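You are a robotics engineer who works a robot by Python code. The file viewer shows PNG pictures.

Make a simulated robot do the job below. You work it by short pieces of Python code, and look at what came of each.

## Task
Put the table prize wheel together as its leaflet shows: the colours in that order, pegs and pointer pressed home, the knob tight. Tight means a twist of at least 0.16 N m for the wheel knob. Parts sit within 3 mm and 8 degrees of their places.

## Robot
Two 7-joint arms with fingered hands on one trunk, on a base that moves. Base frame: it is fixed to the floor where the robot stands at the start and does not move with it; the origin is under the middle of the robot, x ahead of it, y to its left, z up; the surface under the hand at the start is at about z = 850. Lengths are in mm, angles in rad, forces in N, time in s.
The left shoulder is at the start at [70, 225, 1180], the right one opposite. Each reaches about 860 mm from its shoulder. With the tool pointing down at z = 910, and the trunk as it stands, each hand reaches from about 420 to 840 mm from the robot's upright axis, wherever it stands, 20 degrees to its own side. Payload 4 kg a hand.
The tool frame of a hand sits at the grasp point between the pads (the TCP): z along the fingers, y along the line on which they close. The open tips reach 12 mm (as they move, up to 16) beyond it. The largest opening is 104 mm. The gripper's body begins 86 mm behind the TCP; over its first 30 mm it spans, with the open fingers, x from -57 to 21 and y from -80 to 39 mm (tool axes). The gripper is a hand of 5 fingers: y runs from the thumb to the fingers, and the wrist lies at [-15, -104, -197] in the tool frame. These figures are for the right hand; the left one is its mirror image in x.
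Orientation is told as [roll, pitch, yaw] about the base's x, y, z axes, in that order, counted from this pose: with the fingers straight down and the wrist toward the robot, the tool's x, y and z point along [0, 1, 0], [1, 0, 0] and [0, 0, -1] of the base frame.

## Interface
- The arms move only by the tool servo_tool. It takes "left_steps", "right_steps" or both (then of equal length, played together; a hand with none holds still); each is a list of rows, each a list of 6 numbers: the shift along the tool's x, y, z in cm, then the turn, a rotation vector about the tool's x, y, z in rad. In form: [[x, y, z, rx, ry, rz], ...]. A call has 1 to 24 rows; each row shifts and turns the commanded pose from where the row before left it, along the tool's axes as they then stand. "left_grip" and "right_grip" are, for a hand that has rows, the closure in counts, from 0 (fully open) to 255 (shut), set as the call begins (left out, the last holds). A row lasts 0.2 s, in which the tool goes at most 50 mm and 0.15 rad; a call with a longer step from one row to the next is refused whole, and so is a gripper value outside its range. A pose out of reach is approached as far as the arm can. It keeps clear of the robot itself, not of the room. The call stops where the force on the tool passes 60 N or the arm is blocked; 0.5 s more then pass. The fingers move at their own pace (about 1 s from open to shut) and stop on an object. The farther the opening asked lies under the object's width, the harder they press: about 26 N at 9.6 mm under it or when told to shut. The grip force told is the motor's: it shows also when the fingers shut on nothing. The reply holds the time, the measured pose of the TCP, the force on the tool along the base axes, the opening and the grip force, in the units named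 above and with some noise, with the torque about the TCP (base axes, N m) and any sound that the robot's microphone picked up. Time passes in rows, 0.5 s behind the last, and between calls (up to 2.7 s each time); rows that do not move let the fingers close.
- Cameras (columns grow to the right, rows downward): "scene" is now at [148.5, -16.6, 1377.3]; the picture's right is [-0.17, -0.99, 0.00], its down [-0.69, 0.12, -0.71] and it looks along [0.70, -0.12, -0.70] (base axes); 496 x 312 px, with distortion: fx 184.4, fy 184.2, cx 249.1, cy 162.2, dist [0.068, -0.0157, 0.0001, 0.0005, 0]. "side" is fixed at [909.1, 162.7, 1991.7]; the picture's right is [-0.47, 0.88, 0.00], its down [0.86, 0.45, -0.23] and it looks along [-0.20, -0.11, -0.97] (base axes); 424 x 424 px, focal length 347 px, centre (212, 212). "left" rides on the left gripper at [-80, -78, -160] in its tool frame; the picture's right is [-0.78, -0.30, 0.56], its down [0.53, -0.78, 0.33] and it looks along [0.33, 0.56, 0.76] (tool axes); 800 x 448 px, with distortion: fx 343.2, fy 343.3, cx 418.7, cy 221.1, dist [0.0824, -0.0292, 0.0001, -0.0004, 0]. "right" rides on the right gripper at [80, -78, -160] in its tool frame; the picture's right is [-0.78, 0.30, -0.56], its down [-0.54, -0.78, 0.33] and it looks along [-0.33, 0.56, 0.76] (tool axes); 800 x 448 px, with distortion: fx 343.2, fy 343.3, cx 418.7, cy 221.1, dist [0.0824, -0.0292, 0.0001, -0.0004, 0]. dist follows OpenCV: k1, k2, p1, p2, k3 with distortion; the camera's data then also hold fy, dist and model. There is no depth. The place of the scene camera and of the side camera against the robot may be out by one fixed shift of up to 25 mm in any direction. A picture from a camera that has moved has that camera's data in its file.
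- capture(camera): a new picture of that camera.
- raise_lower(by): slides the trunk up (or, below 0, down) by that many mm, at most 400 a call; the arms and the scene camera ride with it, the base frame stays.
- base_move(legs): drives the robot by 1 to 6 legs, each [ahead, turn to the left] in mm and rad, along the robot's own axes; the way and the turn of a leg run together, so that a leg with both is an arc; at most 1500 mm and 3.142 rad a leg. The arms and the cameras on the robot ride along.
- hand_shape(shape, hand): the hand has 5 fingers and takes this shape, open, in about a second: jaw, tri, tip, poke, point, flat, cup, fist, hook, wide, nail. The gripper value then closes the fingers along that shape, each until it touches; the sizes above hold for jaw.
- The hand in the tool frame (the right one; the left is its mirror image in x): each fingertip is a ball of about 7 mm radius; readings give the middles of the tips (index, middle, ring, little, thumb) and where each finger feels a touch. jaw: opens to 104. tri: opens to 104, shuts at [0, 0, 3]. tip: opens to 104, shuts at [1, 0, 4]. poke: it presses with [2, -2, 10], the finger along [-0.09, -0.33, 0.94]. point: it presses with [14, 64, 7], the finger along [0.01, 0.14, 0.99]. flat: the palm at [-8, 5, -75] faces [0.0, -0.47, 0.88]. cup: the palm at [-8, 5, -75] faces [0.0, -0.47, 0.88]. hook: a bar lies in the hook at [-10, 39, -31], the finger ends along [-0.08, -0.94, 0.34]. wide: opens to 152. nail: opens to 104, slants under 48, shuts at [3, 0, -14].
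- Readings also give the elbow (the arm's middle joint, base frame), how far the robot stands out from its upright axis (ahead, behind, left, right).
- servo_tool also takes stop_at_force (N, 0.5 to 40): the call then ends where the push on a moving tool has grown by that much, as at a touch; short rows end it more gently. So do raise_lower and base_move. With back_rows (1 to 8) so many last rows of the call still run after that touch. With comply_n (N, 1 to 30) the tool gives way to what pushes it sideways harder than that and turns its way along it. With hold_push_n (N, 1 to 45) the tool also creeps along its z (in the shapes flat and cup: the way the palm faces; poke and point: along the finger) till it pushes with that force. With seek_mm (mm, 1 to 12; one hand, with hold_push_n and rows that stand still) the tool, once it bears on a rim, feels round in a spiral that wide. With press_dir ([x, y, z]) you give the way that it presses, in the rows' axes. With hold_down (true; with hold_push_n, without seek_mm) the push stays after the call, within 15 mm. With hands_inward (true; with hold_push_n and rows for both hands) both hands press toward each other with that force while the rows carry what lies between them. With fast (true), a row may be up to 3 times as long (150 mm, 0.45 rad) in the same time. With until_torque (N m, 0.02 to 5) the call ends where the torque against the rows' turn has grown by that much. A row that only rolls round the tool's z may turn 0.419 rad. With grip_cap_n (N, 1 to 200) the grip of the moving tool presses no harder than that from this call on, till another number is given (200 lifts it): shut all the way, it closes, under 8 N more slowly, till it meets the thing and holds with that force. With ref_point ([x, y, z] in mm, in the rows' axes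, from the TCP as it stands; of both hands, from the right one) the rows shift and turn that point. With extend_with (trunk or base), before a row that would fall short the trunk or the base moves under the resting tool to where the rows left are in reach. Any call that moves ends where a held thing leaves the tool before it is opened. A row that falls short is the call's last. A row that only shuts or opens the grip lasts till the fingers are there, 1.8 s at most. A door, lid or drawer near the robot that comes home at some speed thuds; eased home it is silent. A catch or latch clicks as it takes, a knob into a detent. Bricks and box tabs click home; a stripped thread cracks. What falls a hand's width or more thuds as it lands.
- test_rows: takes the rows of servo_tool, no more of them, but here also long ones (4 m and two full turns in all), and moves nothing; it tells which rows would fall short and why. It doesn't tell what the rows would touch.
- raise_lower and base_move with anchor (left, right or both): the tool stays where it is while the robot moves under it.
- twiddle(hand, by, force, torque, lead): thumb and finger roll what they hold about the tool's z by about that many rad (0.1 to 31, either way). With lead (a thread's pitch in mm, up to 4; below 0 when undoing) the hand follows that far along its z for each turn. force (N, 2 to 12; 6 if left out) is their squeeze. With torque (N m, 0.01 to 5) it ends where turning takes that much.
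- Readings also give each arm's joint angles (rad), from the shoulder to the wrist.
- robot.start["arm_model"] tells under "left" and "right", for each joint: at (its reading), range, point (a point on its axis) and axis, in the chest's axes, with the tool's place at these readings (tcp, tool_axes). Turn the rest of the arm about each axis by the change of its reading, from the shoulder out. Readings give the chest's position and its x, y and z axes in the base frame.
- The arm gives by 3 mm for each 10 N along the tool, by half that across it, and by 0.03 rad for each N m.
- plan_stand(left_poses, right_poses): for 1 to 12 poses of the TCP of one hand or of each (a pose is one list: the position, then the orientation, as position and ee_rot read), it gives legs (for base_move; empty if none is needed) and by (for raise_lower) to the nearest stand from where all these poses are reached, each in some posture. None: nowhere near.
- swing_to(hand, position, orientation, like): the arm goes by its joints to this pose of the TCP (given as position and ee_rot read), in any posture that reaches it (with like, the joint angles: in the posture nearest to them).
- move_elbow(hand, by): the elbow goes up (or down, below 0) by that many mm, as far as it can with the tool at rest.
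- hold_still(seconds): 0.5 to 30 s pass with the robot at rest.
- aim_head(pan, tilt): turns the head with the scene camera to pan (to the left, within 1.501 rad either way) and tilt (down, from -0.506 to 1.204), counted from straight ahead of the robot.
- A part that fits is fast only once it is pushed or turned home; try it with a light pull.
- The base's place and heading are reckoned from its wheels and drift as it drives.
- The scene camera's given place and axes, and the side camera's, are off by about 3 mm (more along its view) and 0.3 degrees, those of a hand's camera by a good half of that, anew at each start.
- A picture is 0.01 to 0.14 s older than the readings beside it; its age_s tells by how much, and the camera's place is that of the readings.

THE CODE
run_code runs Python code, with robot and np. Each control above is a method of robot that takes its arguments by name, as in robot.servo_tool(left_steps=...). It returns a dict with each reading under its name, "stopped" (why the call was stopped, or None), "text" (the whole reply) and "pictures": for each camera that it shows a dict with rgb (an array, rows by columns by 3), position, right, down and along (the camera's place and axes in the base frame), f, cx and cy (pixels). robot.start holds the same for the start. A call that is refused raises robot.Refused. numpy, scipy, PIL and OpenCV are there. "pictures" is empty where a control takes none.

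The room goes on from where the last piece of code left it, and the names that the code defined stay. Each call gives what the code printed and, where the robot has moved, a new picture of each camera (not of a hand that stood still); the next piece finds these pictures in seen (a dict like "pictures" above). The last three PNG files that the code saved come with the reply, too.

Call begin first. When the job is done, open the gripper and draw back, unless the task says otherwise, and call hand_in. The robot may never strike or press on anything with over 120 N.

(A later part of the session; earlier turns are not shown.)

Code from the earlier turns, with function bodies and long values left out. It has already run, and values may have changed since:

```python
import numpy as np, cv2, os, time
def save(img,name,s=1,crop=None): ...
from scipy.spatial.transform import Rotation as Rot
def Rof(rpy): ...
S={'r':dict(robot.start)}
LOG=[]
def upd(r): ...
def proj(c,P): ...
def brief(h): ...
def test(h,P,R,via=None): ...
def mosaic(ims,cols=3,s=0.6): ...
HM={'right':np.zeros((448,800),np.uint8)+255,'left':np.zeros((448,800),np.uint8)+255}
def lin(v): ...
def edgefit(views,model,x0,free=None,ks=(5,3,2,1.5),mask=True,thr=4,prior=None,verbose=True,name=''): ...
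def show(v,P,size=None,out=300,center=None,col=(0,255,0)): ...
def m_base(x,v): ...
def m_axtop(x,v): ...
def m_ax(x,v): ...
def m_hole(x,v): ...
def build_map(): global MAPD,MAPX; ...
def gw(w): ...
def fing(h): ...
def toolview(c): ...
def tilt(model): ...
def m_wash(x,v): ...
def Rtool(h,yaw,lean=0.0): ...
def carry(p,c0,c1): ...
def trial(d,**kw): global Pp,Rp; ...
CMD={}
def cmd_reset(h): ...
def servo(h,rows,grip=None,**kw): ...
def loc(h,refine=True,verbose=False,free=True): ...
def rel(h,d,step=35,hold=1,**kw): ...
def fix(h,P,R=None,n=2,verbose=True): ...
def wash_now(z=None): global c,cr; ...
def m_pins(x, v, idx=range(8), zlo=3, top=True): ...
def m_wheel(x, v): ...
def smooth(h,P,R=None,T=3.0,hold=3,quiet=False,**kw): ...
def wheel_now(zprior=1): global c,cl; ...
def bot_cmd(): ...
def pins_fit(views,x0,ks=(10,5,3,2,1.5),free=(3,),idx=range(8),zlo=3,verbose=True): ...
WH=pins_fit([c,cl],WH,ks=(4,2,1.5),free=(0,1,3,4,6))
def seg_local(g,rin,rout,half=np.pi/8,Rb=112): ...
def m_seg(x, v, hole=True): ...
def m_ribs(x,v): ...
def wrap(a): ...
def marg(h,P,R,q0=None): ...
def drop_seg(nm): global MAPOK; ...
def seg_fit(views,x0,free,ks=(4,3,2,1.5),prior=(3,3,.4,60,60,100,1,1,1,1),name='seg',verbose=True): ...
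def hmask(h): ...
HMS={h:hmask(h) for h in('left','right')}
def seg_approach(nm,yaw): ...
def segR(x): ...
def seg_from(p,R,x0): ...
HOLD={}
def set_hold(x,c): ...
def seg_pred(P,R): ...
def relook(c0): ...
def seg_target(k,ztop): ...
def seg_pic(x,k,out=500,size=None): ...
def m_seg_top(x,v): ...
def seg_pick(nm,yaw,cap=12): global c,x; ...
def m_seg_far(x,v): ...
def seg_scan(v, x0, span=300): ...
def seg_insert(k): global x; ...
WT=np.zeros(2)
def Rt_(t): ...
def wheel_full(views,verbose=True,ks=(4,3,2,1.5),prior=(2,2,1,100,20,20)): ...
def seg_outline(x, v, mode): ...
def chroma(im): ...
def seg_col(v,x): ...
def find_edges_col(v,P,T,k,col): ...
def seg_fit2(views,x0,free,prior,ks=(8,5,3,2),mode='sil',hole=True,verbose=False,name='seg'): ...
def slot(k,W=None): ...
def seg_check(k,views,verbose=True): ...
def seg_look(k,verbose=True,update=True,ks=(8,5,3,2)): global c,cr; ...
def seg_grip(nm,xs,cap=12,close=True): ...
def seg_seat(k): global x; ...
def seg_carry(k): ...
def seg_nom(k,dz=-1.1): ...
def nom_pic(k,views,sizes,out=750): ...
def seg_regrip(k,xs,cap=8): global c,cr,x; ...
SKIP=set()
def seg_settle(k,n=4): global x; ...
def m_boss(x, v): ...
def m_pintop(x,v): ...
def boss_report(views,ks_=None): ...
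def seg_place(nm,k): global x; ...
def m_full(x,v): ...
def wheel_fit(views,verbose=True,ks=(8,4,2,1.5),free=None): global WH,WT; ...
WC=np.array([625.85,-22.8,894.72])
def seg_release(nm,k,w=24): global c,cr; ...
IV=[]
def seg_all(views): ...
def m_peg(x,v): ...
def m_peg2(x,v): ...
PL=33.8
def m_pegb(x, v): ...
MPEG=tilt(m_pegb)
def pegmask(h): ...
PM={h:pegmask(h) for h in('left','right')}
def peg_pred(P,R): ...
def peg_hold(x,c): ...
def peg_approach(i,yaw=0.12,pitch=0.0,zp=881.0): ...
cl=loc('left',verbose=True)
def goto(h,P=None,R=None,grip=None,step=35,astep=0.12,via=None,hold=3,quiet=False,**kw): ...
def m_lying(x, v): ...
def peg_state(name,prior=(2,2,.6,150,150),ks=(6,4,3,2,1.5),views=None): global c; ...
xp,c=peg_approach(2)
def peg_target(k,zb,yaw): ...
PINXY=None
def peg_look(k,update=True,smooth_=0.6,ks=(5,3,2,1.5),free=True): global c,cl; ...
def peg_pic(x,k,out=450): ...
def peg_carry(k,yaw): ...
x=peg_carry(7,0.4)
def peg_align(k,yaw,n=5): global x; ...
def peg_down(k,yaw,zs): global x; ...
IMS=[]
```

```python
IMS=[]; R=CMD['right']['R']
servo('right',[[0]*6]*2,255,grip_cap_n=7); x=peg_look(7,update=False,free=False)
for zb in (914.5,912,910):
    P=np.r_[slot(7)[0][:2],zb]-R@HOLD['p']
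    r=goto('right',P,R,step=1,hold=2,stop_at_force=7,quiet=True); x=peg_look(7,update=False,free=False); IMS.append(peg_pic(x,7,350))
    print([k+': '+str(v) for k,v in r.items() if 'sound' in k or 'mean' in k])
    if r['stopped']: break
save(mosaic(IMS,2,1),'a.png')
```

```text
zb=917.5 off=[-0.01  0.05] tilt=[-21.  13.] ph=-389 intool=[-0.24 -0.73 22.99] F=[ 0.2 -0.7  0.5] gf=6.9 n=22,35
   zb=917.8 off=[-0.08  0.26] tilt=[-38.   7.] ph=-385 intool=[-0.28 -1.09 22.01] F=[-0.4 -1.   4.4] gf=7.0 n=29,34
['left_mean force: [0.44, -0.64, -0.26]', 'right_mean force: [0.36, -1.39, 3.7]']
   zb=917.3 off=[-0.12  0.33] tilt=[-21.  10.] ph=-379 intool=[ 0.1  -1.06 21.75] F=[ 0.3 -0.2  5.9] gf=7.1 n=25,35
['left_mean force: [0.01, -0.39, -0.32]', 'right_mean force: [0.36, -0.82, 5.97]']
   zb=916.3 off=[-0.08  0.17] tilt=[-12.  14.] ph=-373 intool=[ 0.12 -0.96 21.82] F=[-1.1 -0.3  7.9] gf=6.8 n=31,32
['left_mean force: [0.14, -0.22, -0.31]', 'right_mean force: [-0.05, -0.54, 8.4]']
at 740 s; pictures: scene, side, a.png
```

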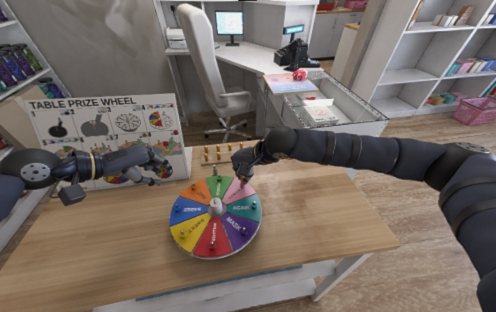

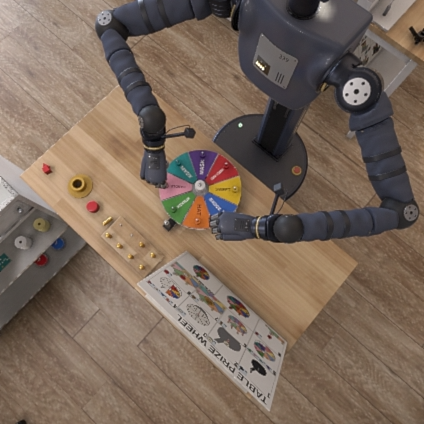

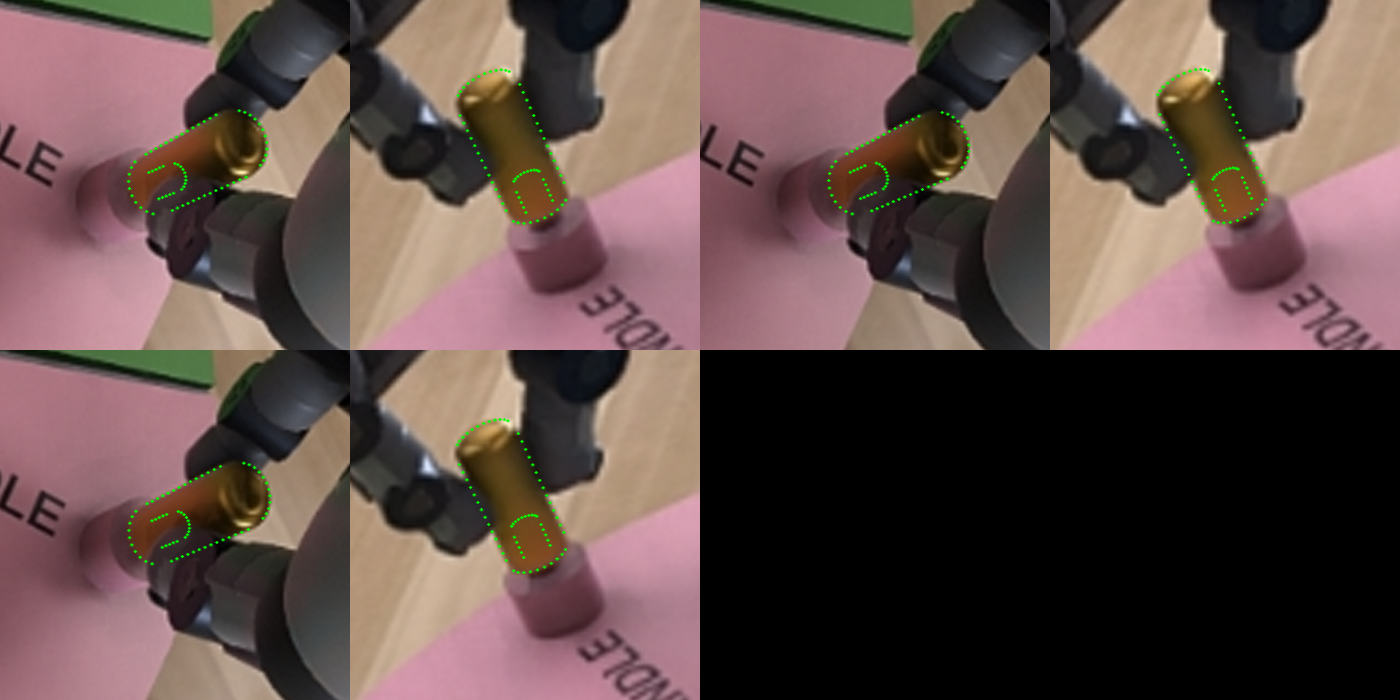

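```python
IMS=[]
servo('right',[[0]*6]*2,255,grip_cap_n=14); x=peg_look(7,update=False,free=False)
for i in range(4):
    P=CMD['right']['P']+[0,0,-1.7]
    r=goto('right',P,R,step=1,hold=2,stop_at_force=8,quiet=True); x=peg_look(7,update=False,free=False); IMS.append(peg_pic(x,7,350))
    print('      ',r['right_mean force'],[l for l in r['text'].split('\n') if 'sound' in l or 'click' in l or 'hear' in l],r['right_fingertips'][0],r['right_fingertips'][4],WT)
    if r['stopped'] or r['right_mean force'][2]>18: break
save(mosaic(IMS,2,1),'a.png')
```

```text
zb=909.0 off=[3.57 0.66] tilt=[-94. -12.] ph=-396 intool=[-0.8  -0.48 24.74] F=[ 0.1  0.9 -1.4] gf=11.0 n=27,40
r p=[ 671.2 -126.1  933.5] rpy=[0.018, -0.024, 0.401] F=[0.7 0.4 0.8] T=[-0.01  0.    0.  ] w=0.2 gf=13.6 stop=stopped in row 1 (right hand): the held thing left the tool; the commanded pose is now the measured one
Traceback (most recent call last):
  File "code89", line 6, in <module>
    r=goto('right',P,R,step=1,hold=2,stop_at_force=8,quiet=True); x=peg_look(7,update=False,free=False); IMS.append(peg_pic(x,7,350))
  File "code83", line 13, in goto
    if r['stopped'] and 'left the tool' in r['stopped']: raise RuntimeError('held thing lost')
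                                                         ^^^^^^^^^^^^^^^^^^^^^^^^^^^^^^^^^^^^^
RuntimeError: held thing lost
at 742 s; pictures: scene, right, side
```

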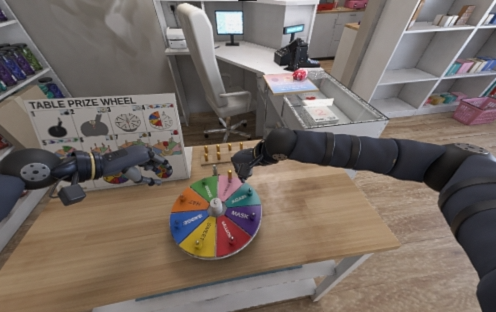

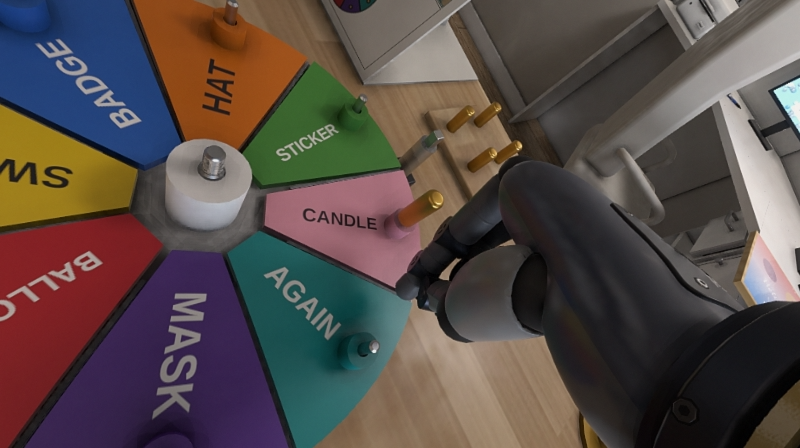

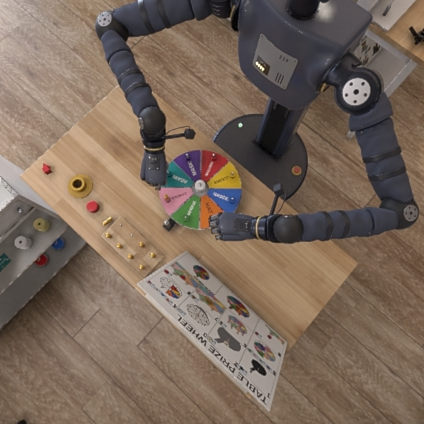

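```python
rel('right',[0,0,70],step=25,quiet=True); servo('right',[[0]*6],gw(25),grip_cap_n=3.5)
upd(robot.hold_still(seconds=1)); PEGS={7}
def wheel_scan(views,span=800,step=20):
    # colour based coarse phase, then edge fit
    global WH
    best_=None
    for ph in WH[3]+np.arange(-span,span+1,step):
        s=0;n=0
        for v in views:
            P=np.array([[WC[0]+r*np.cos(ph/1000+k*np.pi/4+da),WC[1]+r*np.sin(ph/1000+k*np.pi/4+da),899.5] for k in range(8) for r in(85,125) for da in(-.34,-.28,.28,.34)]); ks=np.repeat(np.arange(8),8)
            u=proj(v,P); ok=(u[:,0]>1)&(u[:,0]<798)&(u[:,1]>1)&(u[:,1]<446)&((P-v['position'])@v['along']>30); u=u[ok].astype(int); ks=ks[ok]; M=v.get('mask',HM[v['hand']])[u[:,1],u[:,0]]>0
            ch=chroma(lin(v)[u[M,1],u[M,0]]); d=np.linalg.norm(ch-COL[ks[M]],axis=1); s+=np.minimum(d,0.15).sum(); n+=len(d)
        if n>8 and (best_ is None or s/n<best_[0]): best_=(s/n,ph)
    WH[3]=best_[1]; wheel_fit(views,ks=(12,6)); return best_[0]
v=IV[-1]; COL=np.array([np.median(chroma(np.array([lin(v)[tuple(proj(v,[WC[0]+r*np.cos(-.408+k*np.pi/4+da),WC[1]+r*np.sin(-.408+k*np.pi/4+da),899.5])[0][::-1].clip(0,[447,799]).astype(int))] for r in(70,90) for da in(-.25,.25)])),0) for k in range(8)]); print(COL)
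c=loc('right'); c['mask']=PM['right']; cl=loc('left'); cl['mask']=HMS['left']; print(wheel_scan([c,cl]))
upd(robot.hold_still(seconds=1)); c=loc('right'); c['mask']=PM['right']; cl=loc('left'); cl['mask']=HMS['left']; wheel_fit([c,cl])
def peg_on(k,views,verbose=True,z0=915):
    p,a=slot(k); x=edgefit(views,MPEG,np.r_[p[:2],z0,WT],prior=(.4,.4,3,20,20),ks=(5,3,2,1.5),verbose=False)
    if verbose: print(f'   peg {k}: gap {x[2]-p[2]-18.6:.2f} off {(x[:2]-p[:2]).round(2)} tilt {x[3:5].round(0)}')
    return x
x=peg_on(7,[c,cl]); save(peg_pic(x,7,500),'a.png')
r=upd(robot.hand_shape(shape='poke',hand='right')); print(r['right_fingertips'],r['right_grip_width'])
```

```text
[[0.291 0.473 0.238]
 [0.573 0.308 0.119]
 [0.175 0.298 0.526]
 [0.502 0.406 0.092]
 [0.645 0.168 0.187]
 [0.33  0.216 0.455]
 [0.161 0.423 0.416]
 [0.413 0.279 0.307]]
   wheel [625.67 -23.11 894.71  75.62  -0.9   -3.15]
0.046072576
   wheel [625.62 -23.02 894.73  75.47  -0.38  -2.55]
   peg 7: gap 2.26 off [0.04 0.05] tilt [13. 16.]
[[1.8, 5.6, 4.1], [-9.3, -4.2, -41.8], [-24.6, -5.7, -51.6], [-38.1, -7.9, -56.5], [10.3, -0.6, -38.8]] 0.0
at 748 s; pictures: scene, right, side, a.png
```

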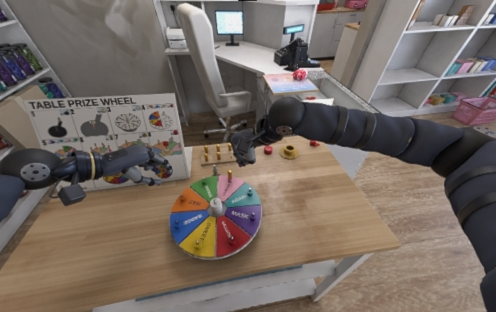

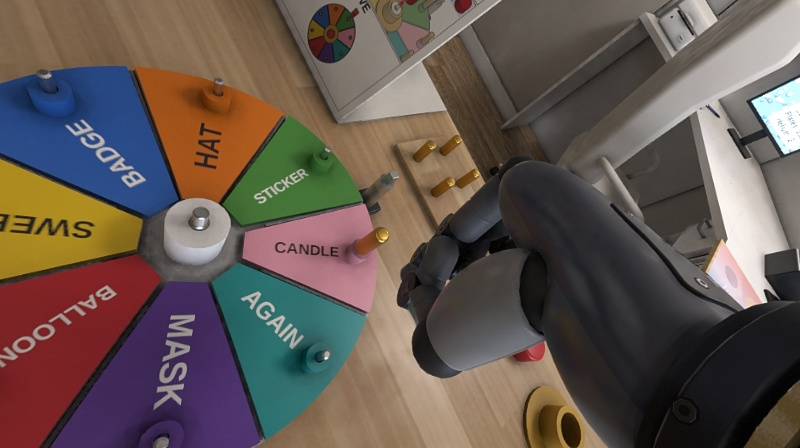

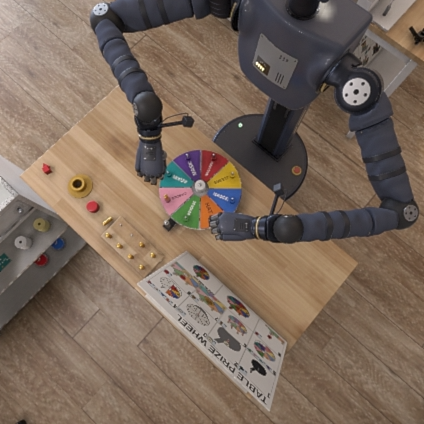

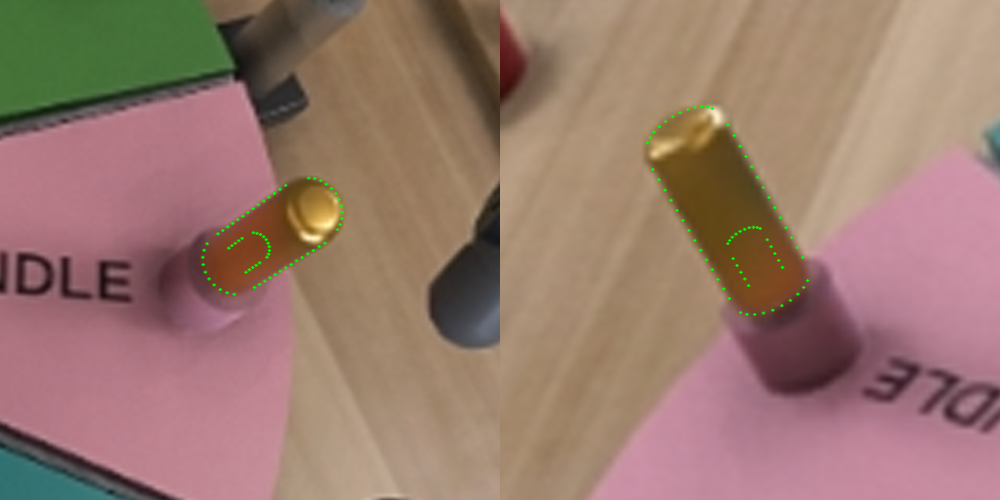

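```python
def sounds(r): return [l for l in r['text'].split('\n') if any(w in l.lower() for w in('sound','click','heard','thud','crack'))]
def tipc(h='right',n=1): return np.array(LOG[-1][h+'_fingertips'][0])
def press_look(k):
    global c,cl
    c=loc('right',free=False); c['mask']=PM['right']; cl=loc('left'); cl['mask']=HMS['left']
    x0=np.r_[WC,WH[3],0,0]; xw=edgefit([c,cl],m_full,x0,free=[3],ks=(8,4),verbose=False); xw=edgefit([c,cl],m_full,xw,ks=(4,3,2,1.5),prior=(1,1,1,100,20,20),verbose=False)
    WH[:4]=xw[:4]; WT[:]=xw[4:6]; x=peg_on(k,[cl,c],verbose=False,z0=slot(k)[0][2]+19.5); p,a=slot(k); r=LOG[-1]; tp=c['P']+c['R']@tipc()
    print(f"   F={r.get('right_mean force',r['right_wrist_force'])} gap={x[2]-p[2]-18.6:.2f} pegtop={x[2]+PL:.1f} tcpz={c['P'][2]:.1f} tip-peg={(tp-x[:3]-[0,0,PL]).round(1)} wheel={xw.round(1)}",sounds(r))
    return x
k=7; R=Rof([0,0,0.4]); p,a=slot(k); T0=np.array([1.8,5.6,4.1]); top=x[:3]+Rt_(x[3:5])@[0,0,PL]
goto('right',top+[0,0,22]-R@T0,R,step=20,quiet=True); loc('right'); print(tipc()); goto('right',top+[0,0,11]-R@T0,R,step=5,hold=2,quiet=True); loc('right')
IMS=[]; x=press_look(k); IMS.append(peg_pic(x,k,350))
r=goto('right',top+[0,0,3]-R@T0,R,step=1,hold=2,stop_at_force=4,quiet=True); x=press_look(k); print(fing('right')); IMS.append(peg_pic(x,k,350))
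save(mosaic(IMS,2,1),'a.png')
```

```text
[2.2 0.2 2.7]
   F=[-0.09, 0.06, -0.14] gap=2.72 pegtop=950.1 tcpz=964.6 tip-peg=[-2.9 -0.7 11.8] wheel=[625.8 -23.  894.8  75.5  -0.5  -1.7] []
   F=[-0.19, 0.19, 2.43] gap=2.26 pegtop=948.6 tcpz=958.8 tip-peg=[-2.9 -2.5  7.5] wheel=[625.6 -22.8 894.9  68.7   6.6   4.9] []
tips=[[2.2, 0.2, 2.7], [-8.8, -4.1, -46.7], [-25.0, -6.4, -54.9], [-36.7, -9.0, -60.8], [6.0, -3.3, -41.6]] touch=[[4.8, 2.9, 10.8], None, None, None, None]
at 753 s; pictures: scene, right, side, a.png
```

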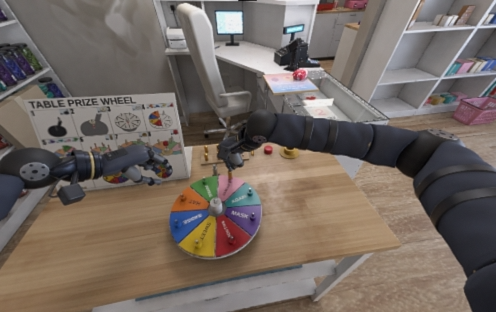

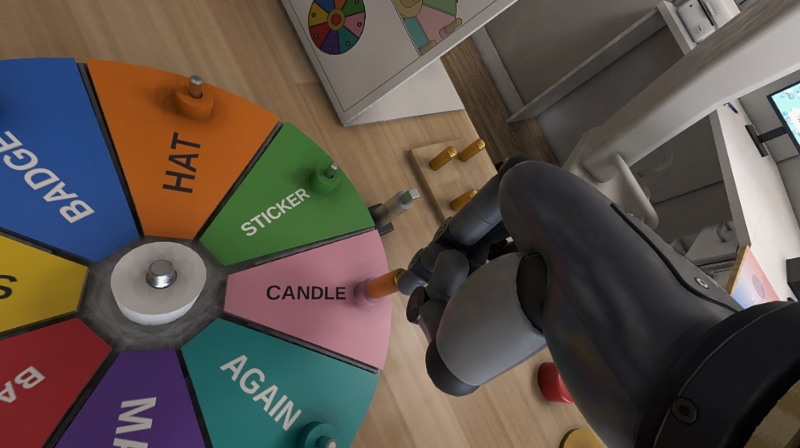

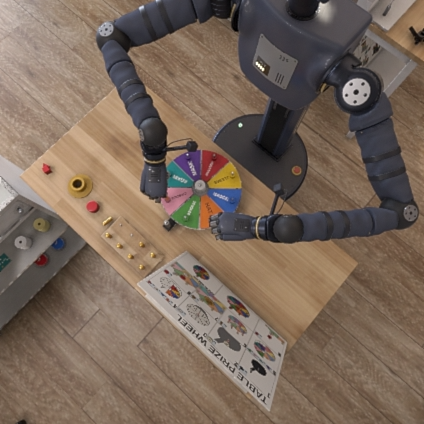

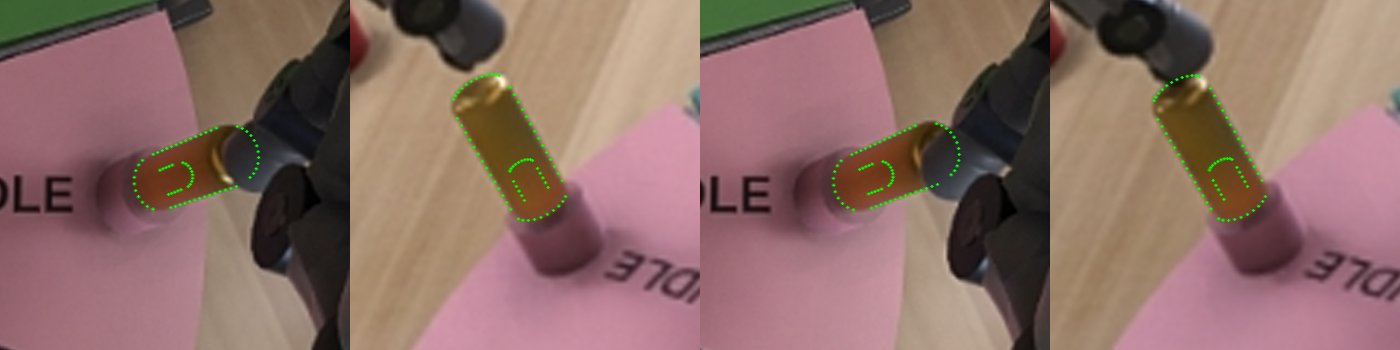

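```python
IMS=[]; T0=np.array([2.4,2.2,10.8])
for i in range(7):
    P=CMD['right']['P']+[0,0,-1.8]
    r=goto('right',P,R,step=1,hold=2,stop_at_force=8,quiet=True); x=press_look(k); print('      ',r['right_fingertips'][0],(r.get('right_touch') or [0])[0]); IMS.append(peg_pic(x,k,350))
    if r['stopped'] or r['right_mean force'][2]>17 or r['right_mean force'][2]<1: break
save(mosaic(IMS[-4:],2,1),'a.png')
```

```text
F=[-0.5, -0.38, 4.26] gap=1.37 pegtop=948.1 tcpz=959.3 tip-peg=[-2.6 -2.2  9. ] wheel=[625.6 -22.9 894.7  76.6   4.2   0.8] []
       [1.8, 1.9, 2.2] [5.0, 4.1, 11.7]
  [cmd off by [1.9 0.5 6.5] ]
   F=[-0.32, 0.14, 5.99] gap=1.71 pegtop=948.0 tcpz=958.4 tip-peg=[-3.  -1.9  7.2] wheel=[625.7 -22.8 894.9  78.3   7.3   5.9] []
       [2.5, 0.9, 3.2] [5.0, 3.8, 11.5]
   F=[-0.57, 0.64, 6.36] gap=-0.58 pegtop=945.5 tcpz=956.6 tip-peg=[-3.3 -2.4  8.1] wheel=[625.6 -22.7 894.7  86.4   7.3   6.3] ['heard: snap']
       [2.0, 1.3, 3.0] [5.1, 3.2, 11.5]
  [cmd off by [ 2.5 -0.6  7.3] ]
   F=[0.54, -0.02, 8.78] gap=-0.51 pegtop=945.6 tcpz=955.9 tip-peg=[-3.  -3.1  8.3] wheel=[625.4 -22.7 895.1  72.8  10.    7.7] []
       [1.4, -0.5, 1.9] [4.3, 2.5, 11.2]
  [cmd off by [ 3.5 -2.2  6.1] ]
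   F=[2.45, -1.66, 9.34] gap=0.01 pegtop=946.1 tcpz=954.3 tip-peg=[-2.8 -1.2  6.5] wheel=[625.6 -22.6 895.1  36.3  14.3   4.8] []
       [3.9, -3.9, 1.7] [6.6, -1.7, 9.4]
  [cmd off by [ 2.1 -0.6  8.3] ]
   F=[1.14, -0.9, 11.92] gap=-0.38 pegtop=945.3 tcpz=954.4 tip-peg=[-5.  -2.9  6.9] wheel=[625.7 -22.5 894.9  61.6  11.3   8.8] []
       [2.2, -3.4, 2.1] [5.7, 1.5, 9.7]
  [cmd off by [ 2.7  0.9 12.3] ]
   F=[-1.07, -0.16, 16.81] gap=-0.51 pegtop=945.2 tcpz=955.9 tip-peg=[-4.1 -2.7  7.7] wheel=[625.5 -22.6 894.8  90.    7.9  11. ] []
       [1.8, -0.2, 3.0] [5.0, 2.8, 11.0]
at 761 s; pictures: scene, right, side, a.png
```

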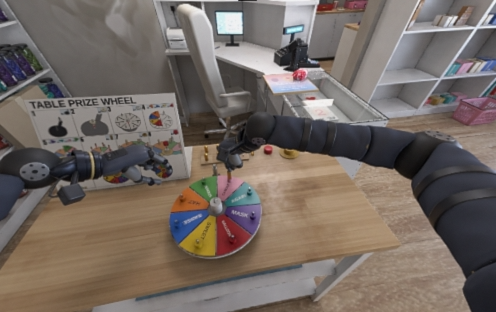

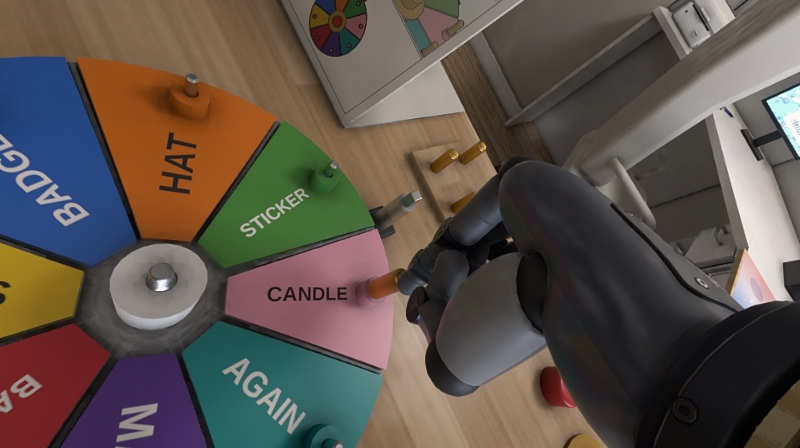

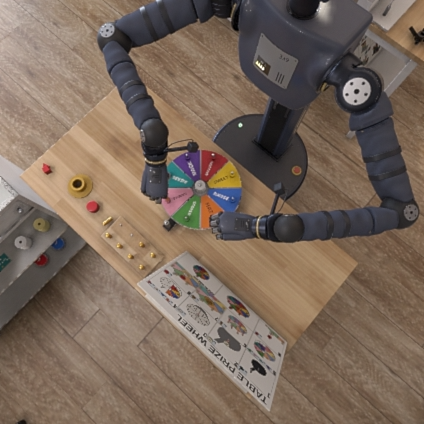

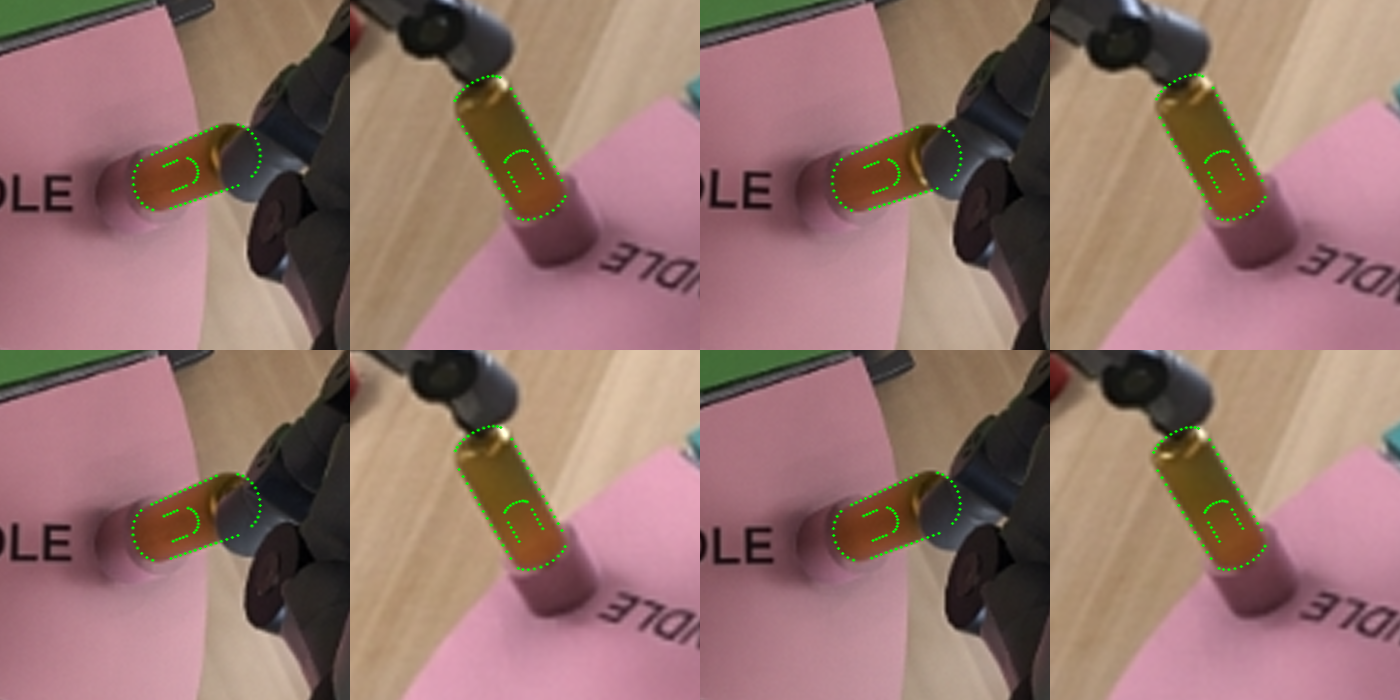

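```python
rel('right',[0,0,14],step=3,hold=1,quiet=True); rel('right',[0,0,40],step=15,quiet=True); cmd_reset('right')
upd(robot.hand_shape(shape='tip',hand='right')); servo('right',[[0]*6]*3,gw(25),grip_cap_n=3.5)
def wheel_update(scan=300):
    global c,cl
    c=loc('right'); c['mask']=PM['right']; cl=loc('left'); cl['mask']=HMS['left']; wheel_scan([c,cl],span=scan)
wheel_update(); peg_on(7,[c,cl])
def peg_pick(i,yaw=0.12,pitch=0.0):
    global x,c,IMS
    o=peg_approach(i,yaw,pitch)
    if o is None: return False
    xp,c=o; peg_hold(xp,c); IMS=[]
    servo('right',[[0]*6]*6,255,grip_cap_n=3.5); x=peg_state('gripped',prior=(2,2,.2,100,100))
    rel('right',[0,0,7],step=2,quiet=True); x=peg_state('up 7',prior=(2,2,.2,100,100))
    rel('right',[0,0,7],step=2,quiet=True); x=peg_state('up 14',prior=(2,2,.2,100,100))
    return np.abs(x[3:5]).max()<130 and abs(HOLD['p'][0])<3
def peg_place(k,yaw):
    global x,IMS
    x=peg_carry(k,yaw)
    if x is None: return False
    peg_align(k,yaw); IMS=[]
    ok=peg_down(k,yaw,(924.5,921,918))
    if ok and x[2]>919.3: peg_down(k,yaw,(916,))
    p,a=slot(k); depth=p[2]+31.6-x[2]; on=depth>4.5 and np.linalg.norm(x[:2]-p[:2])<1.2
    print('depth',round(depth,1),'on',on)
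    if not on: save(mosaic(IMS,2,1),'a.png'); return False
    # take the load off, then open
    f=S['r']['right_wrist_force'][2]
    if f>1.5: rel('right',[0,0,min(2.0,f*0.45)],step=2,quiet=True)
    servo('right',[[0]*6]*2,gw(25)); rel('right',[0,0,25],step=6,hold=0,quiet=True); rel('right',[0,0,30],step=15,quiet=True)
    PEGS.add(k); wheel_update(); x=peg_on(k,[c,cl],z0=918); save(peg_pic(x,k,400),'a.png'); return True
print([ (k,slot(k)[0][:2].round()) for k in range(8)])
if peg_pick(7): print(peg_place(6,0.6))
```

```text
wheel [625.56 -22.51 894.72 114.2   -0.87  -2.52]
   peg 7: gap 0.10 off [0.12 0.03] tilt [-7. -2.]
[(0, array([737., -10.])), (1, array([695.,  65.])), (2, array([613.,  89.])), (3, array([538.,  47.])), (4, array([514., -35.])), (5, array([ 556., -110.])), (6, array([ 638., -134.])), (7, array([713., -92.]))]
peg 7 [ 896.26 -210.8 ] known [ 896.93 -211.15] off pinch [ 0.11  0.46 -0.2 ] r p=[ 895.6 -211.9  884.5] rpy=[0.006, 0.0, 0.122] F=[-0.1 -0.2  0.6] T=[ 0.02  0.   -0.03] w=23.8 gf=0.0 stop=None
gripped bottom [ 896.1 -211.   861.3] tilt [-14. -65.] in tool [-0.31 -0.43 23.49] [ 0.027 -0.063 -0.998] gf 3.4 tips [1.2, 10.4, 5.3] [-0.1, -13.7, 4.0] touch [[1.0, 5.2, 6.2], [0.6, -7.9, 2.4]]
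up 7 bottom [ 896.2 -211.2  866. ] tilt [ -5. -50.] in tool [ 0.14 -1.07 23.49] [ 0.018 -0.051 -0.999] gf 3.3 tips [1.2, 10.4, 5.3] [-0.1, -13.7, 4.0] touch [[1.3, 5.1, 5.5], [1.2, -7.9, 3.3]]
up 14 bottom [ 896.3 -209.9  873.5] tilt [-24. -29.] in tool [ 0.5  -1.98 23.49] [ 0.034 -0.027 -0.999] gf 3.2 tips [1.2, 10.4, 5.3] [0.9, -14.0, 3.6] touch [[0.7, 5.2, 5.3], [1.1, -7.5, 3.2]]
   zb=938.7 off=[-0.39 -0.72] tilt=[-20.  38.] ph=116 intool=[-0.07 -2.56 23.62] F=[-0.2 -0.9 -0.6] gf=3.7 n=35,38
   zb=930.8 off=[-1.13 -0.27] tilt=[-4. 13.] ph=116 intool=[ 0.09 -2.77 23.59] F=[ 0.4  0.6 -1. ] gf=3.6 n=44,33
   zb=929.4 off=[ 0.6  -0.73] tilt=[1. 1.] ph=116 intool=[ 0.07 -2.73 23.64] F=[ 0.4 -0.5 -1.1] gf=3.4 n=35,38
   zb=929.4 off=[-0.08 -0.11] tilt=[ 1. -1.] ph=117 intool=[ 0.09 -2.77 23.5 ] F=[-0.2  0.6  0.1] gf=3.7 n=40,37
   zb=924.7 off=[-0.28 -0.21] tilt=[34.  1.] ph=115 intool=[ 0.45 -2.2  23.7 ] F=[ 0.7 -0.1 -0.3] gf=3.4 n=34,39
r p=[ 641.3 -132.9  945.9] rpy=[0.031, -0.02, 0.596] F=[ 0.8 -0.5  0.7] T=[-0.01 -0.01 -0.01] w=7.3 gf=3.3 stop=stopped in row 4 (right hand): the force on the tool changed by as much as was asked; the commanded pose now lies on the row's line, as far along as the tool got
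   zb=922.2 off=[-0.35 -0.1 ] tilt=[19. 30.] ph=114 intool=[ 0.57 -2.83 23.63] F=[ 0.8 -0.5  0.7] gf=3.3 n=33,36
depth 3.2 on False
False
at 788 s; pictures: scene, right, side, a.png
```

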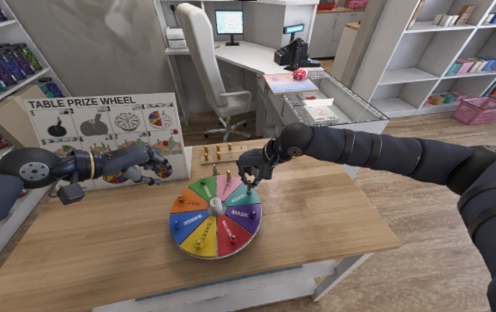

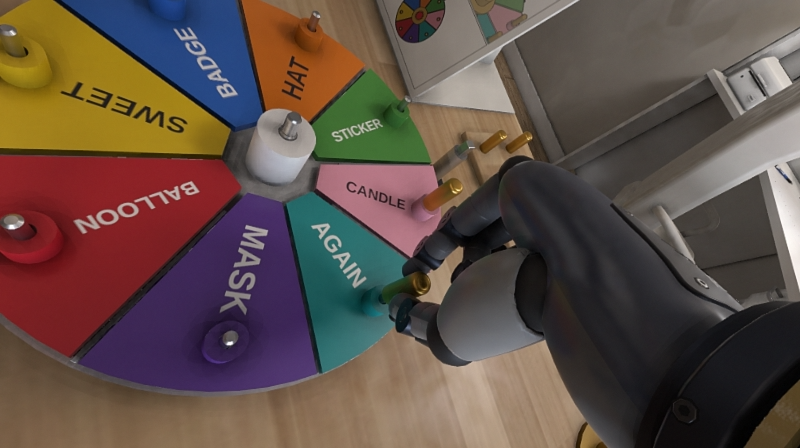

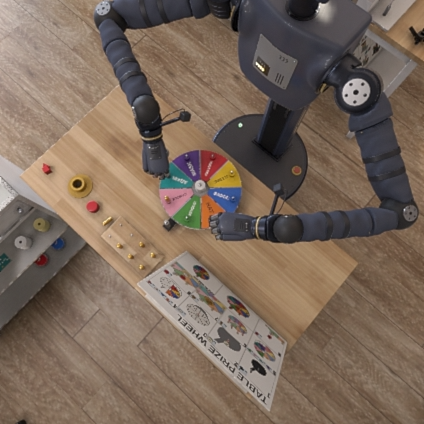

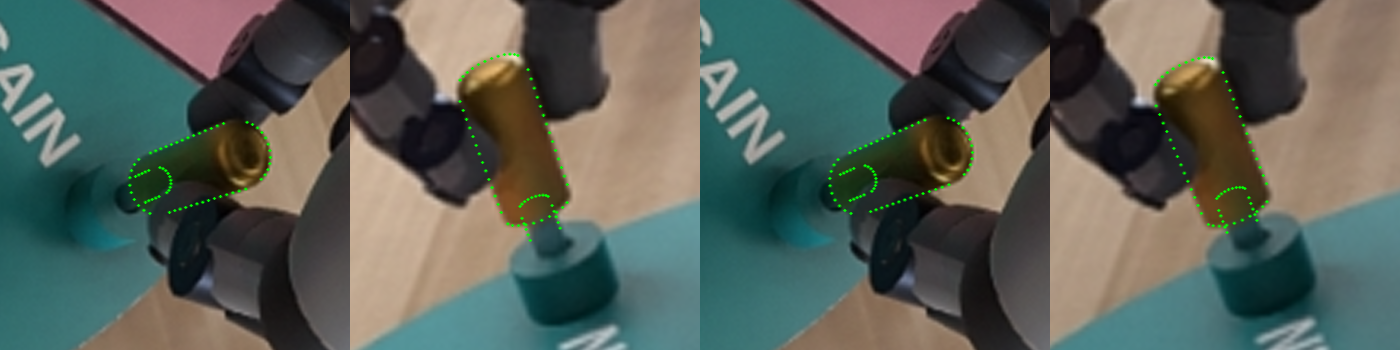

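```python
def peg_finish(k):
    global x
    R=CMD['right']['R']; z0=HOLD['p'][2]
    for i in range(5):
        p,a=slot(k); depth=p[2]+31.6-x[2]; it=c['R'].T@(x[:3]-c['P'])
        if depth>7.2 or it[2]<z0-1.8 or np.abs(x[3:5]).max()>90 or S['r']['right_wrist_force'][2]>4.6: break
        P=np.r_[p[:2],0]-R@HOLD['p']; P[2]=CMD['right']['P'][2]-min(3.0,9.0-depth)
        r=goto('right',P,R,step=1.5,hold=1,stop_at_force=4,quiet=True); x=peg_look(k,update=False,free=False); IMS.append(peg_pic(x,k,350))
    p,a=slot(k); depth=p[2]+31.6-x[2]; on=depth>4.5 and np.linalg.norm(x[:2]-p[:2])<1.2
    print('depth',round(depth,1),'on',on)
    if not on: save(mosaic(IMS[-4:],2,1),'a.png'); return False
    f=S['r']['right_wrist_force'][2]
    if f>1.5: rel('right',[0,0,min(2.0,f*0.45)],step=2,quiet=True)
    servo('right',[[0]*6]*2,gw(25)); rel('right',[0,0,25],step=6,hold=0,quiet=True); rel('right',[0,0,30],step=15,quiet=True)
    PEGS.add(k); wheel_update(); x=peg_on(k,[c,cl],z0=918); save(peg_pic(x,k,400),'a.png'); return True
def peg_place(k,yaw):
    global x,IMS
    x=peg_carry(k,yaw)
    if x is None: return False
    peg_align(k,yaw); IMS=[]
    peg_down(k,yaw,(924.5,922.5)); p,a=slot(k)
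    if p[2]+31.6-x[2]<1.6 or np.linalg.norm(x[:2]-p[:2])>0.9: print('not engaged'); save(mosaic(IMS,2,1),'a.png'); return False
    return peg_finish(k)
print(peg_finish(6))
```

```text
zb=921.6 off=[-0.38  0.19] tilt=[21.  3.] ph=108 intool=[ 0.64 -2.63 22.48] F=[-1.1 -0.1  2.3] gf=3.6 n=33,36
   zb=918.4 off=[-0.47  0.19] tilt=[15. 31.] ph=109 intool=[ 0.86 -3.21 22.34] F=[-0.9  0.8  3.1] gf=3.3 n=33,38
   zb=917.7 off=[-0.31  0.31] tilt=[ 7. 29.] ph=107 intool=[ 0.77 -3.35 21.42] F=[-0.4 -0.7  5.7] gf=3.6 n=26,34
depth 7.2 on True
   wheel [625.79 -22.56 894.8  103.75   2.14  -0.37]
   peg 6: gap 5.71 off [-0.19 -0.04] tilt [ 4. 11.]
True
at 795 s; pictures: scene, right, side, a.png
```

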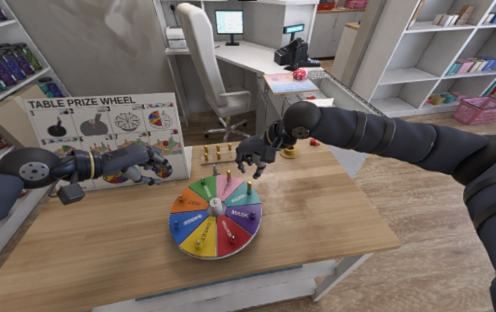

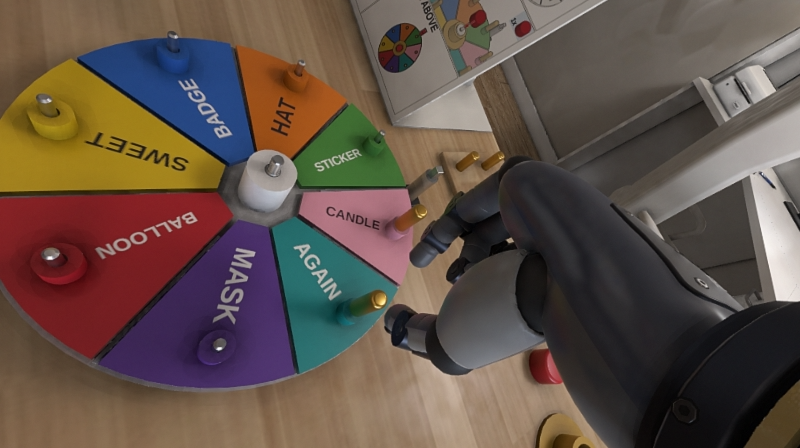

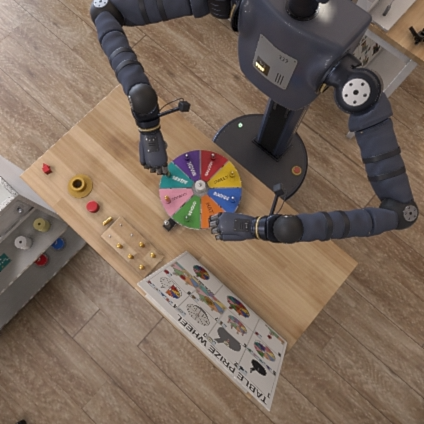

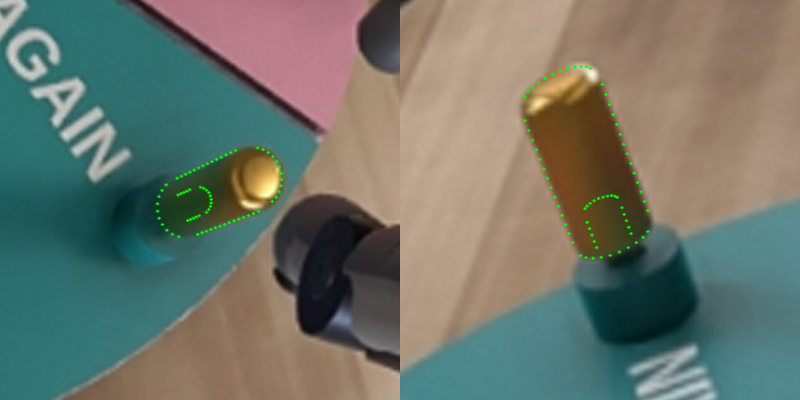

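```python
T0=np.array([2.4,2.4,10.8])
def peg_press(k,yaw=0.45):
    global x
    if S['r']['right_shape']!='poke':
        goto('right',np.r_[CMD['right']['P'][:2],max(CMD['right']['P'][2],995)],None,hold=0,quiet=True); upd(robot.hand_shape(shape='poke',hand='right'))
    R=Rof([0,0,yaw]); p,a=slot(k)
    goto('right',np.r_[p[:2],985]-R@T0,R,step=25,quiet=True); wheel_update(100); x=peg_on(k,[c,cl],z0=917.5); top=x[:3]+[0,0,PL]; top[:2]=(x[:2]+slot(k)[0][:2])/2
    goto('right',top+[0,0,10]-R@T0,R,step=8,hold=1,quiet=True); loc('right'); goto('right',top+[0,0,4]-R@T0,R,step=4,hold=1,quiet=True); loc('right')
    heard=[]; gap=x[2]-slot(k)[0][2]-18.6
    r=goto('right',top+[0,0,-gap-4.5]-R@T0,R,step=1,hold=2,stop_at_force=11,quiet=True); heard+=sounds(r); x=press_look(k)
    for i in range(4):
        f=r.get('right_mean force',r['right_wrist_force'])[2]
        if heard or f>14 or f<0.7: break
        r=goto('right',CMD['right']['P']+[0,0,-2],R,step=1,hold=2,stop_at_force=7,quiet=True); heard+=sounds(r); x=press_look(k)
    rel('right',[0,0,12],step=3,hold=0,quiet=True); rel('right',[0,0,35],step=15,quiet=True); cmd_reset('right')
    wheel_update(200); x=peg_on(k,[c,cl]); print('pressed',k,heard); return bool(heard)
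def to_tip(w=25):
    if S['r']['right_shape']!='tip':
        goto('right',np.r_[CMD['right']['P'][:2],max(CMD['right']['P'][2],1000)],None,hold=0,quiet=True); upd(robot.hand_shape(shape='tip',hand='right'))
    servo('right',[[0]*6]*2,gw(w),grip_cap_n=3.5)
def turn_wheel(by,y0=None,zp=921.0,w=46):
    y0=0.5-by/2 if y0 is None else y0; to_tip(w); R=Rof([0,0,y0]); R1=Rof([0,0,y0+by]); C=np.r_[WC[:2],zp]; pin=np.array([0,-1.2,3.5])
    t=test('right',C-R1@pin,R1,via=[(C+[0,0,70]-R@pin,R),(C-R@pin,R)])
    if not t.startswith('every'): print(t[:300]); return
    goto('right',C+[0,0,70]-R@pin,R,quiet=True); loc('right'); goto('right',C+[0,0,35]-R@pin,R,step=15,hold=1,quiet=True); loc('right')
    goto('right',C-R@pin,R,step=4,stop_at_force=3,hold=1,quiet=True); servo('right',[[0]*6]*5,255,grip_cap_n=7); print(brief('right'))
    n=int(abs(by)/0.075)+4; way=[]
    for i in range(1,n+1):
        Ri=Rof([0,0,y0+by*(1-np.cos(np.pi*i/n))/2]); way.append((C-Ri@pin,Ri))
    goto('right',*way[-1],via=way[:-1],astep=0.145,hold=4); servo('right',[[0]*6]*2,gw(w),grip_cap_n=3.5)
    rel('right',[0,0,75],step=12,quiet=True); WH[3]+=by*1000; wheel_update(300)
ok=peg_press(6)
if ok: turn_wheel(1.57); print([ (k,slot(k)[0][:2].round()) for k in range(8)])
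```

```text
wheel [625.48 -22.44 894.85 102.99   1.92  -1.46]
   peg 6: gap 4.33 off [ 0.16 -0.51] tilt [ 1. 14.]
   F=[-0.27, 0.26, 6.84] gap=0.07 pegtop=945.5 tcpz=956.3 tip-peg=[-1.3 -1.7  7.6] wheel=[625.5 -22.6 895.  110.   17.6   2.4] ['heard: snap']
   wheel [625.69 -22.42 894.72 117.94   1.32  -2.25]
   peg 6: gap -0.07 off [-0.07 -0.42] tilt [-18.  20.]
pressed 6 ['heard: snap']
r p=[626.7 -24.5 924.2] rpy=[0.002, 0.001, -0.287] F=[-0.5  0.5 -0.6] T=[-0.03 -0.02  0.05] w=26.8 gf=3.3 stop=None
r p=[627.  -23.3 924.6] rpy=[0.001, 0.005, 1.285] F=[ 0.3 -0.4  0.1] T=[ 0.   -0.02  0.  ] w=22.4 gf=3.2 stop=None
   wheel [ 625.67  -22.93  894.74 1513.07    1.62    0.04]
[(0, array([632.,  89.])), (1, array([551.,  61.])), (2, array([514., -17.])), (3, array([542., -97.])), (4, array([ 619., -135.])), (5, array([ 700., -107.])), (6, array([737., -29.])), (7, array([709.,  51.]))]
at 826 s; pictures: scene, right, side
```

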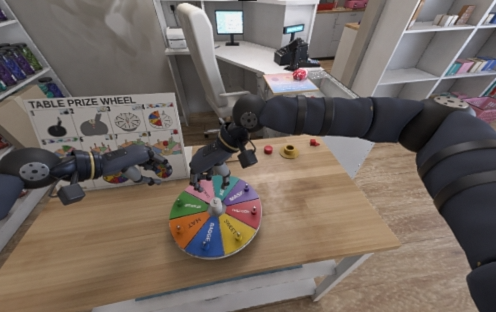

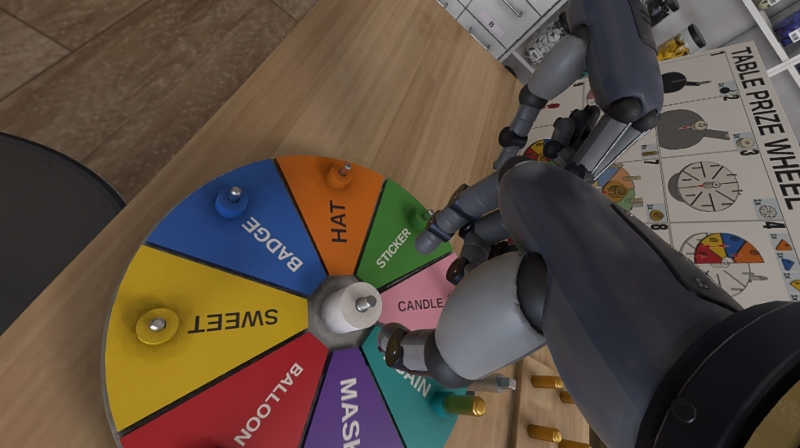

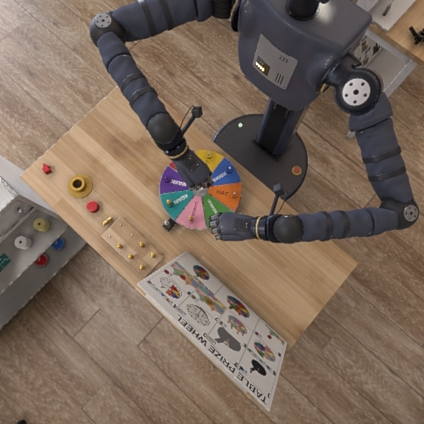

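```python
def peg_carry(k,yaw):
    m=CMD['right']; P,R=peg_target(k,962,yaw)
    t=test('right',peg_target(k,910,yaw)[0],R,via=[(np.r_[m['P'][:2]-[25,0],P[2]],m['R']),(P,R)])
    if not t.startswith('every'): print(t[:400]); return None
    smooth('right',m['P']+[-3,0,30],None,T=1.0,hold=0,quiet=True)
    smooth('right',np.r_[m['P'][:2]-[30,0],P[2]+3],None,T=1.4,hold=0,quiet=True)
    smooth('right',P+[0,0,3],R,T=2.6,quiet=True); loc('right')
    goto('right',*peg_target(k,940,yaw),step=6,hold=2,quiet=True); x=peg_look(k,smooth_=0.8,ks=(8,5,3,2,1.5))
    goto('right',*peg_target(k,932,yaw),step=4,hold=2,quiet=True); x=peg_look(k)
    return x
goto('right',[660,-100,1000],[0,0,0.5],quiet=True); to_tip()
ok=peg_pick(6) and peg_place(5,0.4)
print(ok)
```

```text
peg 6 [ 909.57 -162.65] known [ 909.4  -162.87] off pinch [ 0.27  0.   -0.2 ] r p=[ 909.8 -163.4  884.4] rpy=[0.002, -0.003, 0.117] F=[-0.9  0.6 -0.1] T=[-0.02  0.01 -0.03] w=24.1 gf=0.0 stop=None
gripped bottom [ 909.5 -162.   860.9] tilt [-7. 17.] in tool [ 0.77 -0.45 23.49] [ 0.007  0.021 -1.   ] gf 3.5 tips [0.7, 11.6, 4.3] [-0.5, -11.9, 2.0] touch [[1.6, 6.6, 3.6], [0.9, -5.6, 3.7]]
up 7 bottom [ 909.7 -161.7  867.2] tilt [-22.  23.] in tool [ 0.59 -0.68 23.48] [ 0.02   0.028 -0.999] gf 3.4 tips [0.7, 11.6, 4.3] [-0.5, -11.9, 2.0] touch [[0.7, 6.8, 3.9], [1.2, -6.4, 3.8]]
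up 14 bottom [ 910.1 -163.1  874.3] tilt [-11.  14.] in tool [ 0.76 -0.45 23.48] [ 0.011  0.019 -1.   ] gf 3.5 tips [0.7, 11.6, 4.3] [-0.5, -11.9, 2.0] touch [[1.1, 6.5, 5.0], [1.0, -6.3, 4.3]]
   zb=940.6 off=[1.51 0.43] tilt=[5. 5.] ph=1505 intool=[ 0.67 -0.2  23.72] F=[ 0.  -0.5 -0.1] gf=3.3 n=54,36
   zb=933.3 off=[0.45 1.38] tilt=[-1. -1.] ph=1504 intool=[ 0.75 -0.38 23.57] F=[-0.3  0.  -0.1] gf=3.4 n=39,34
   zb=928.4 off=[ 0.48 -0.27] tilt=[ 1. -5.] ph=1509 intool=[ 0.44  0.06 24.  ] F=[ 0.6  1.  -0.3] gf=3.5 n=40,30
   zb=924.4 off=[0.69 0.5 ] tilt=[-1. -9.] ph=1503 intool=[ 0.86 -0.43 23.08] F=[ 0.  -0.6 -0.3] gf=3.8 n=39,31
   zb=921.7 off=[ 0.81 -1.19] tilt=[ 2. -5.] ph=1505 intool=[ 0.53 -0.06 23.96] F=[ 0.5  0.2 -0.5] gf=3.5 n=41,34
not engaged
False
at 852 s; pictures: scene, right, side, a.png
```

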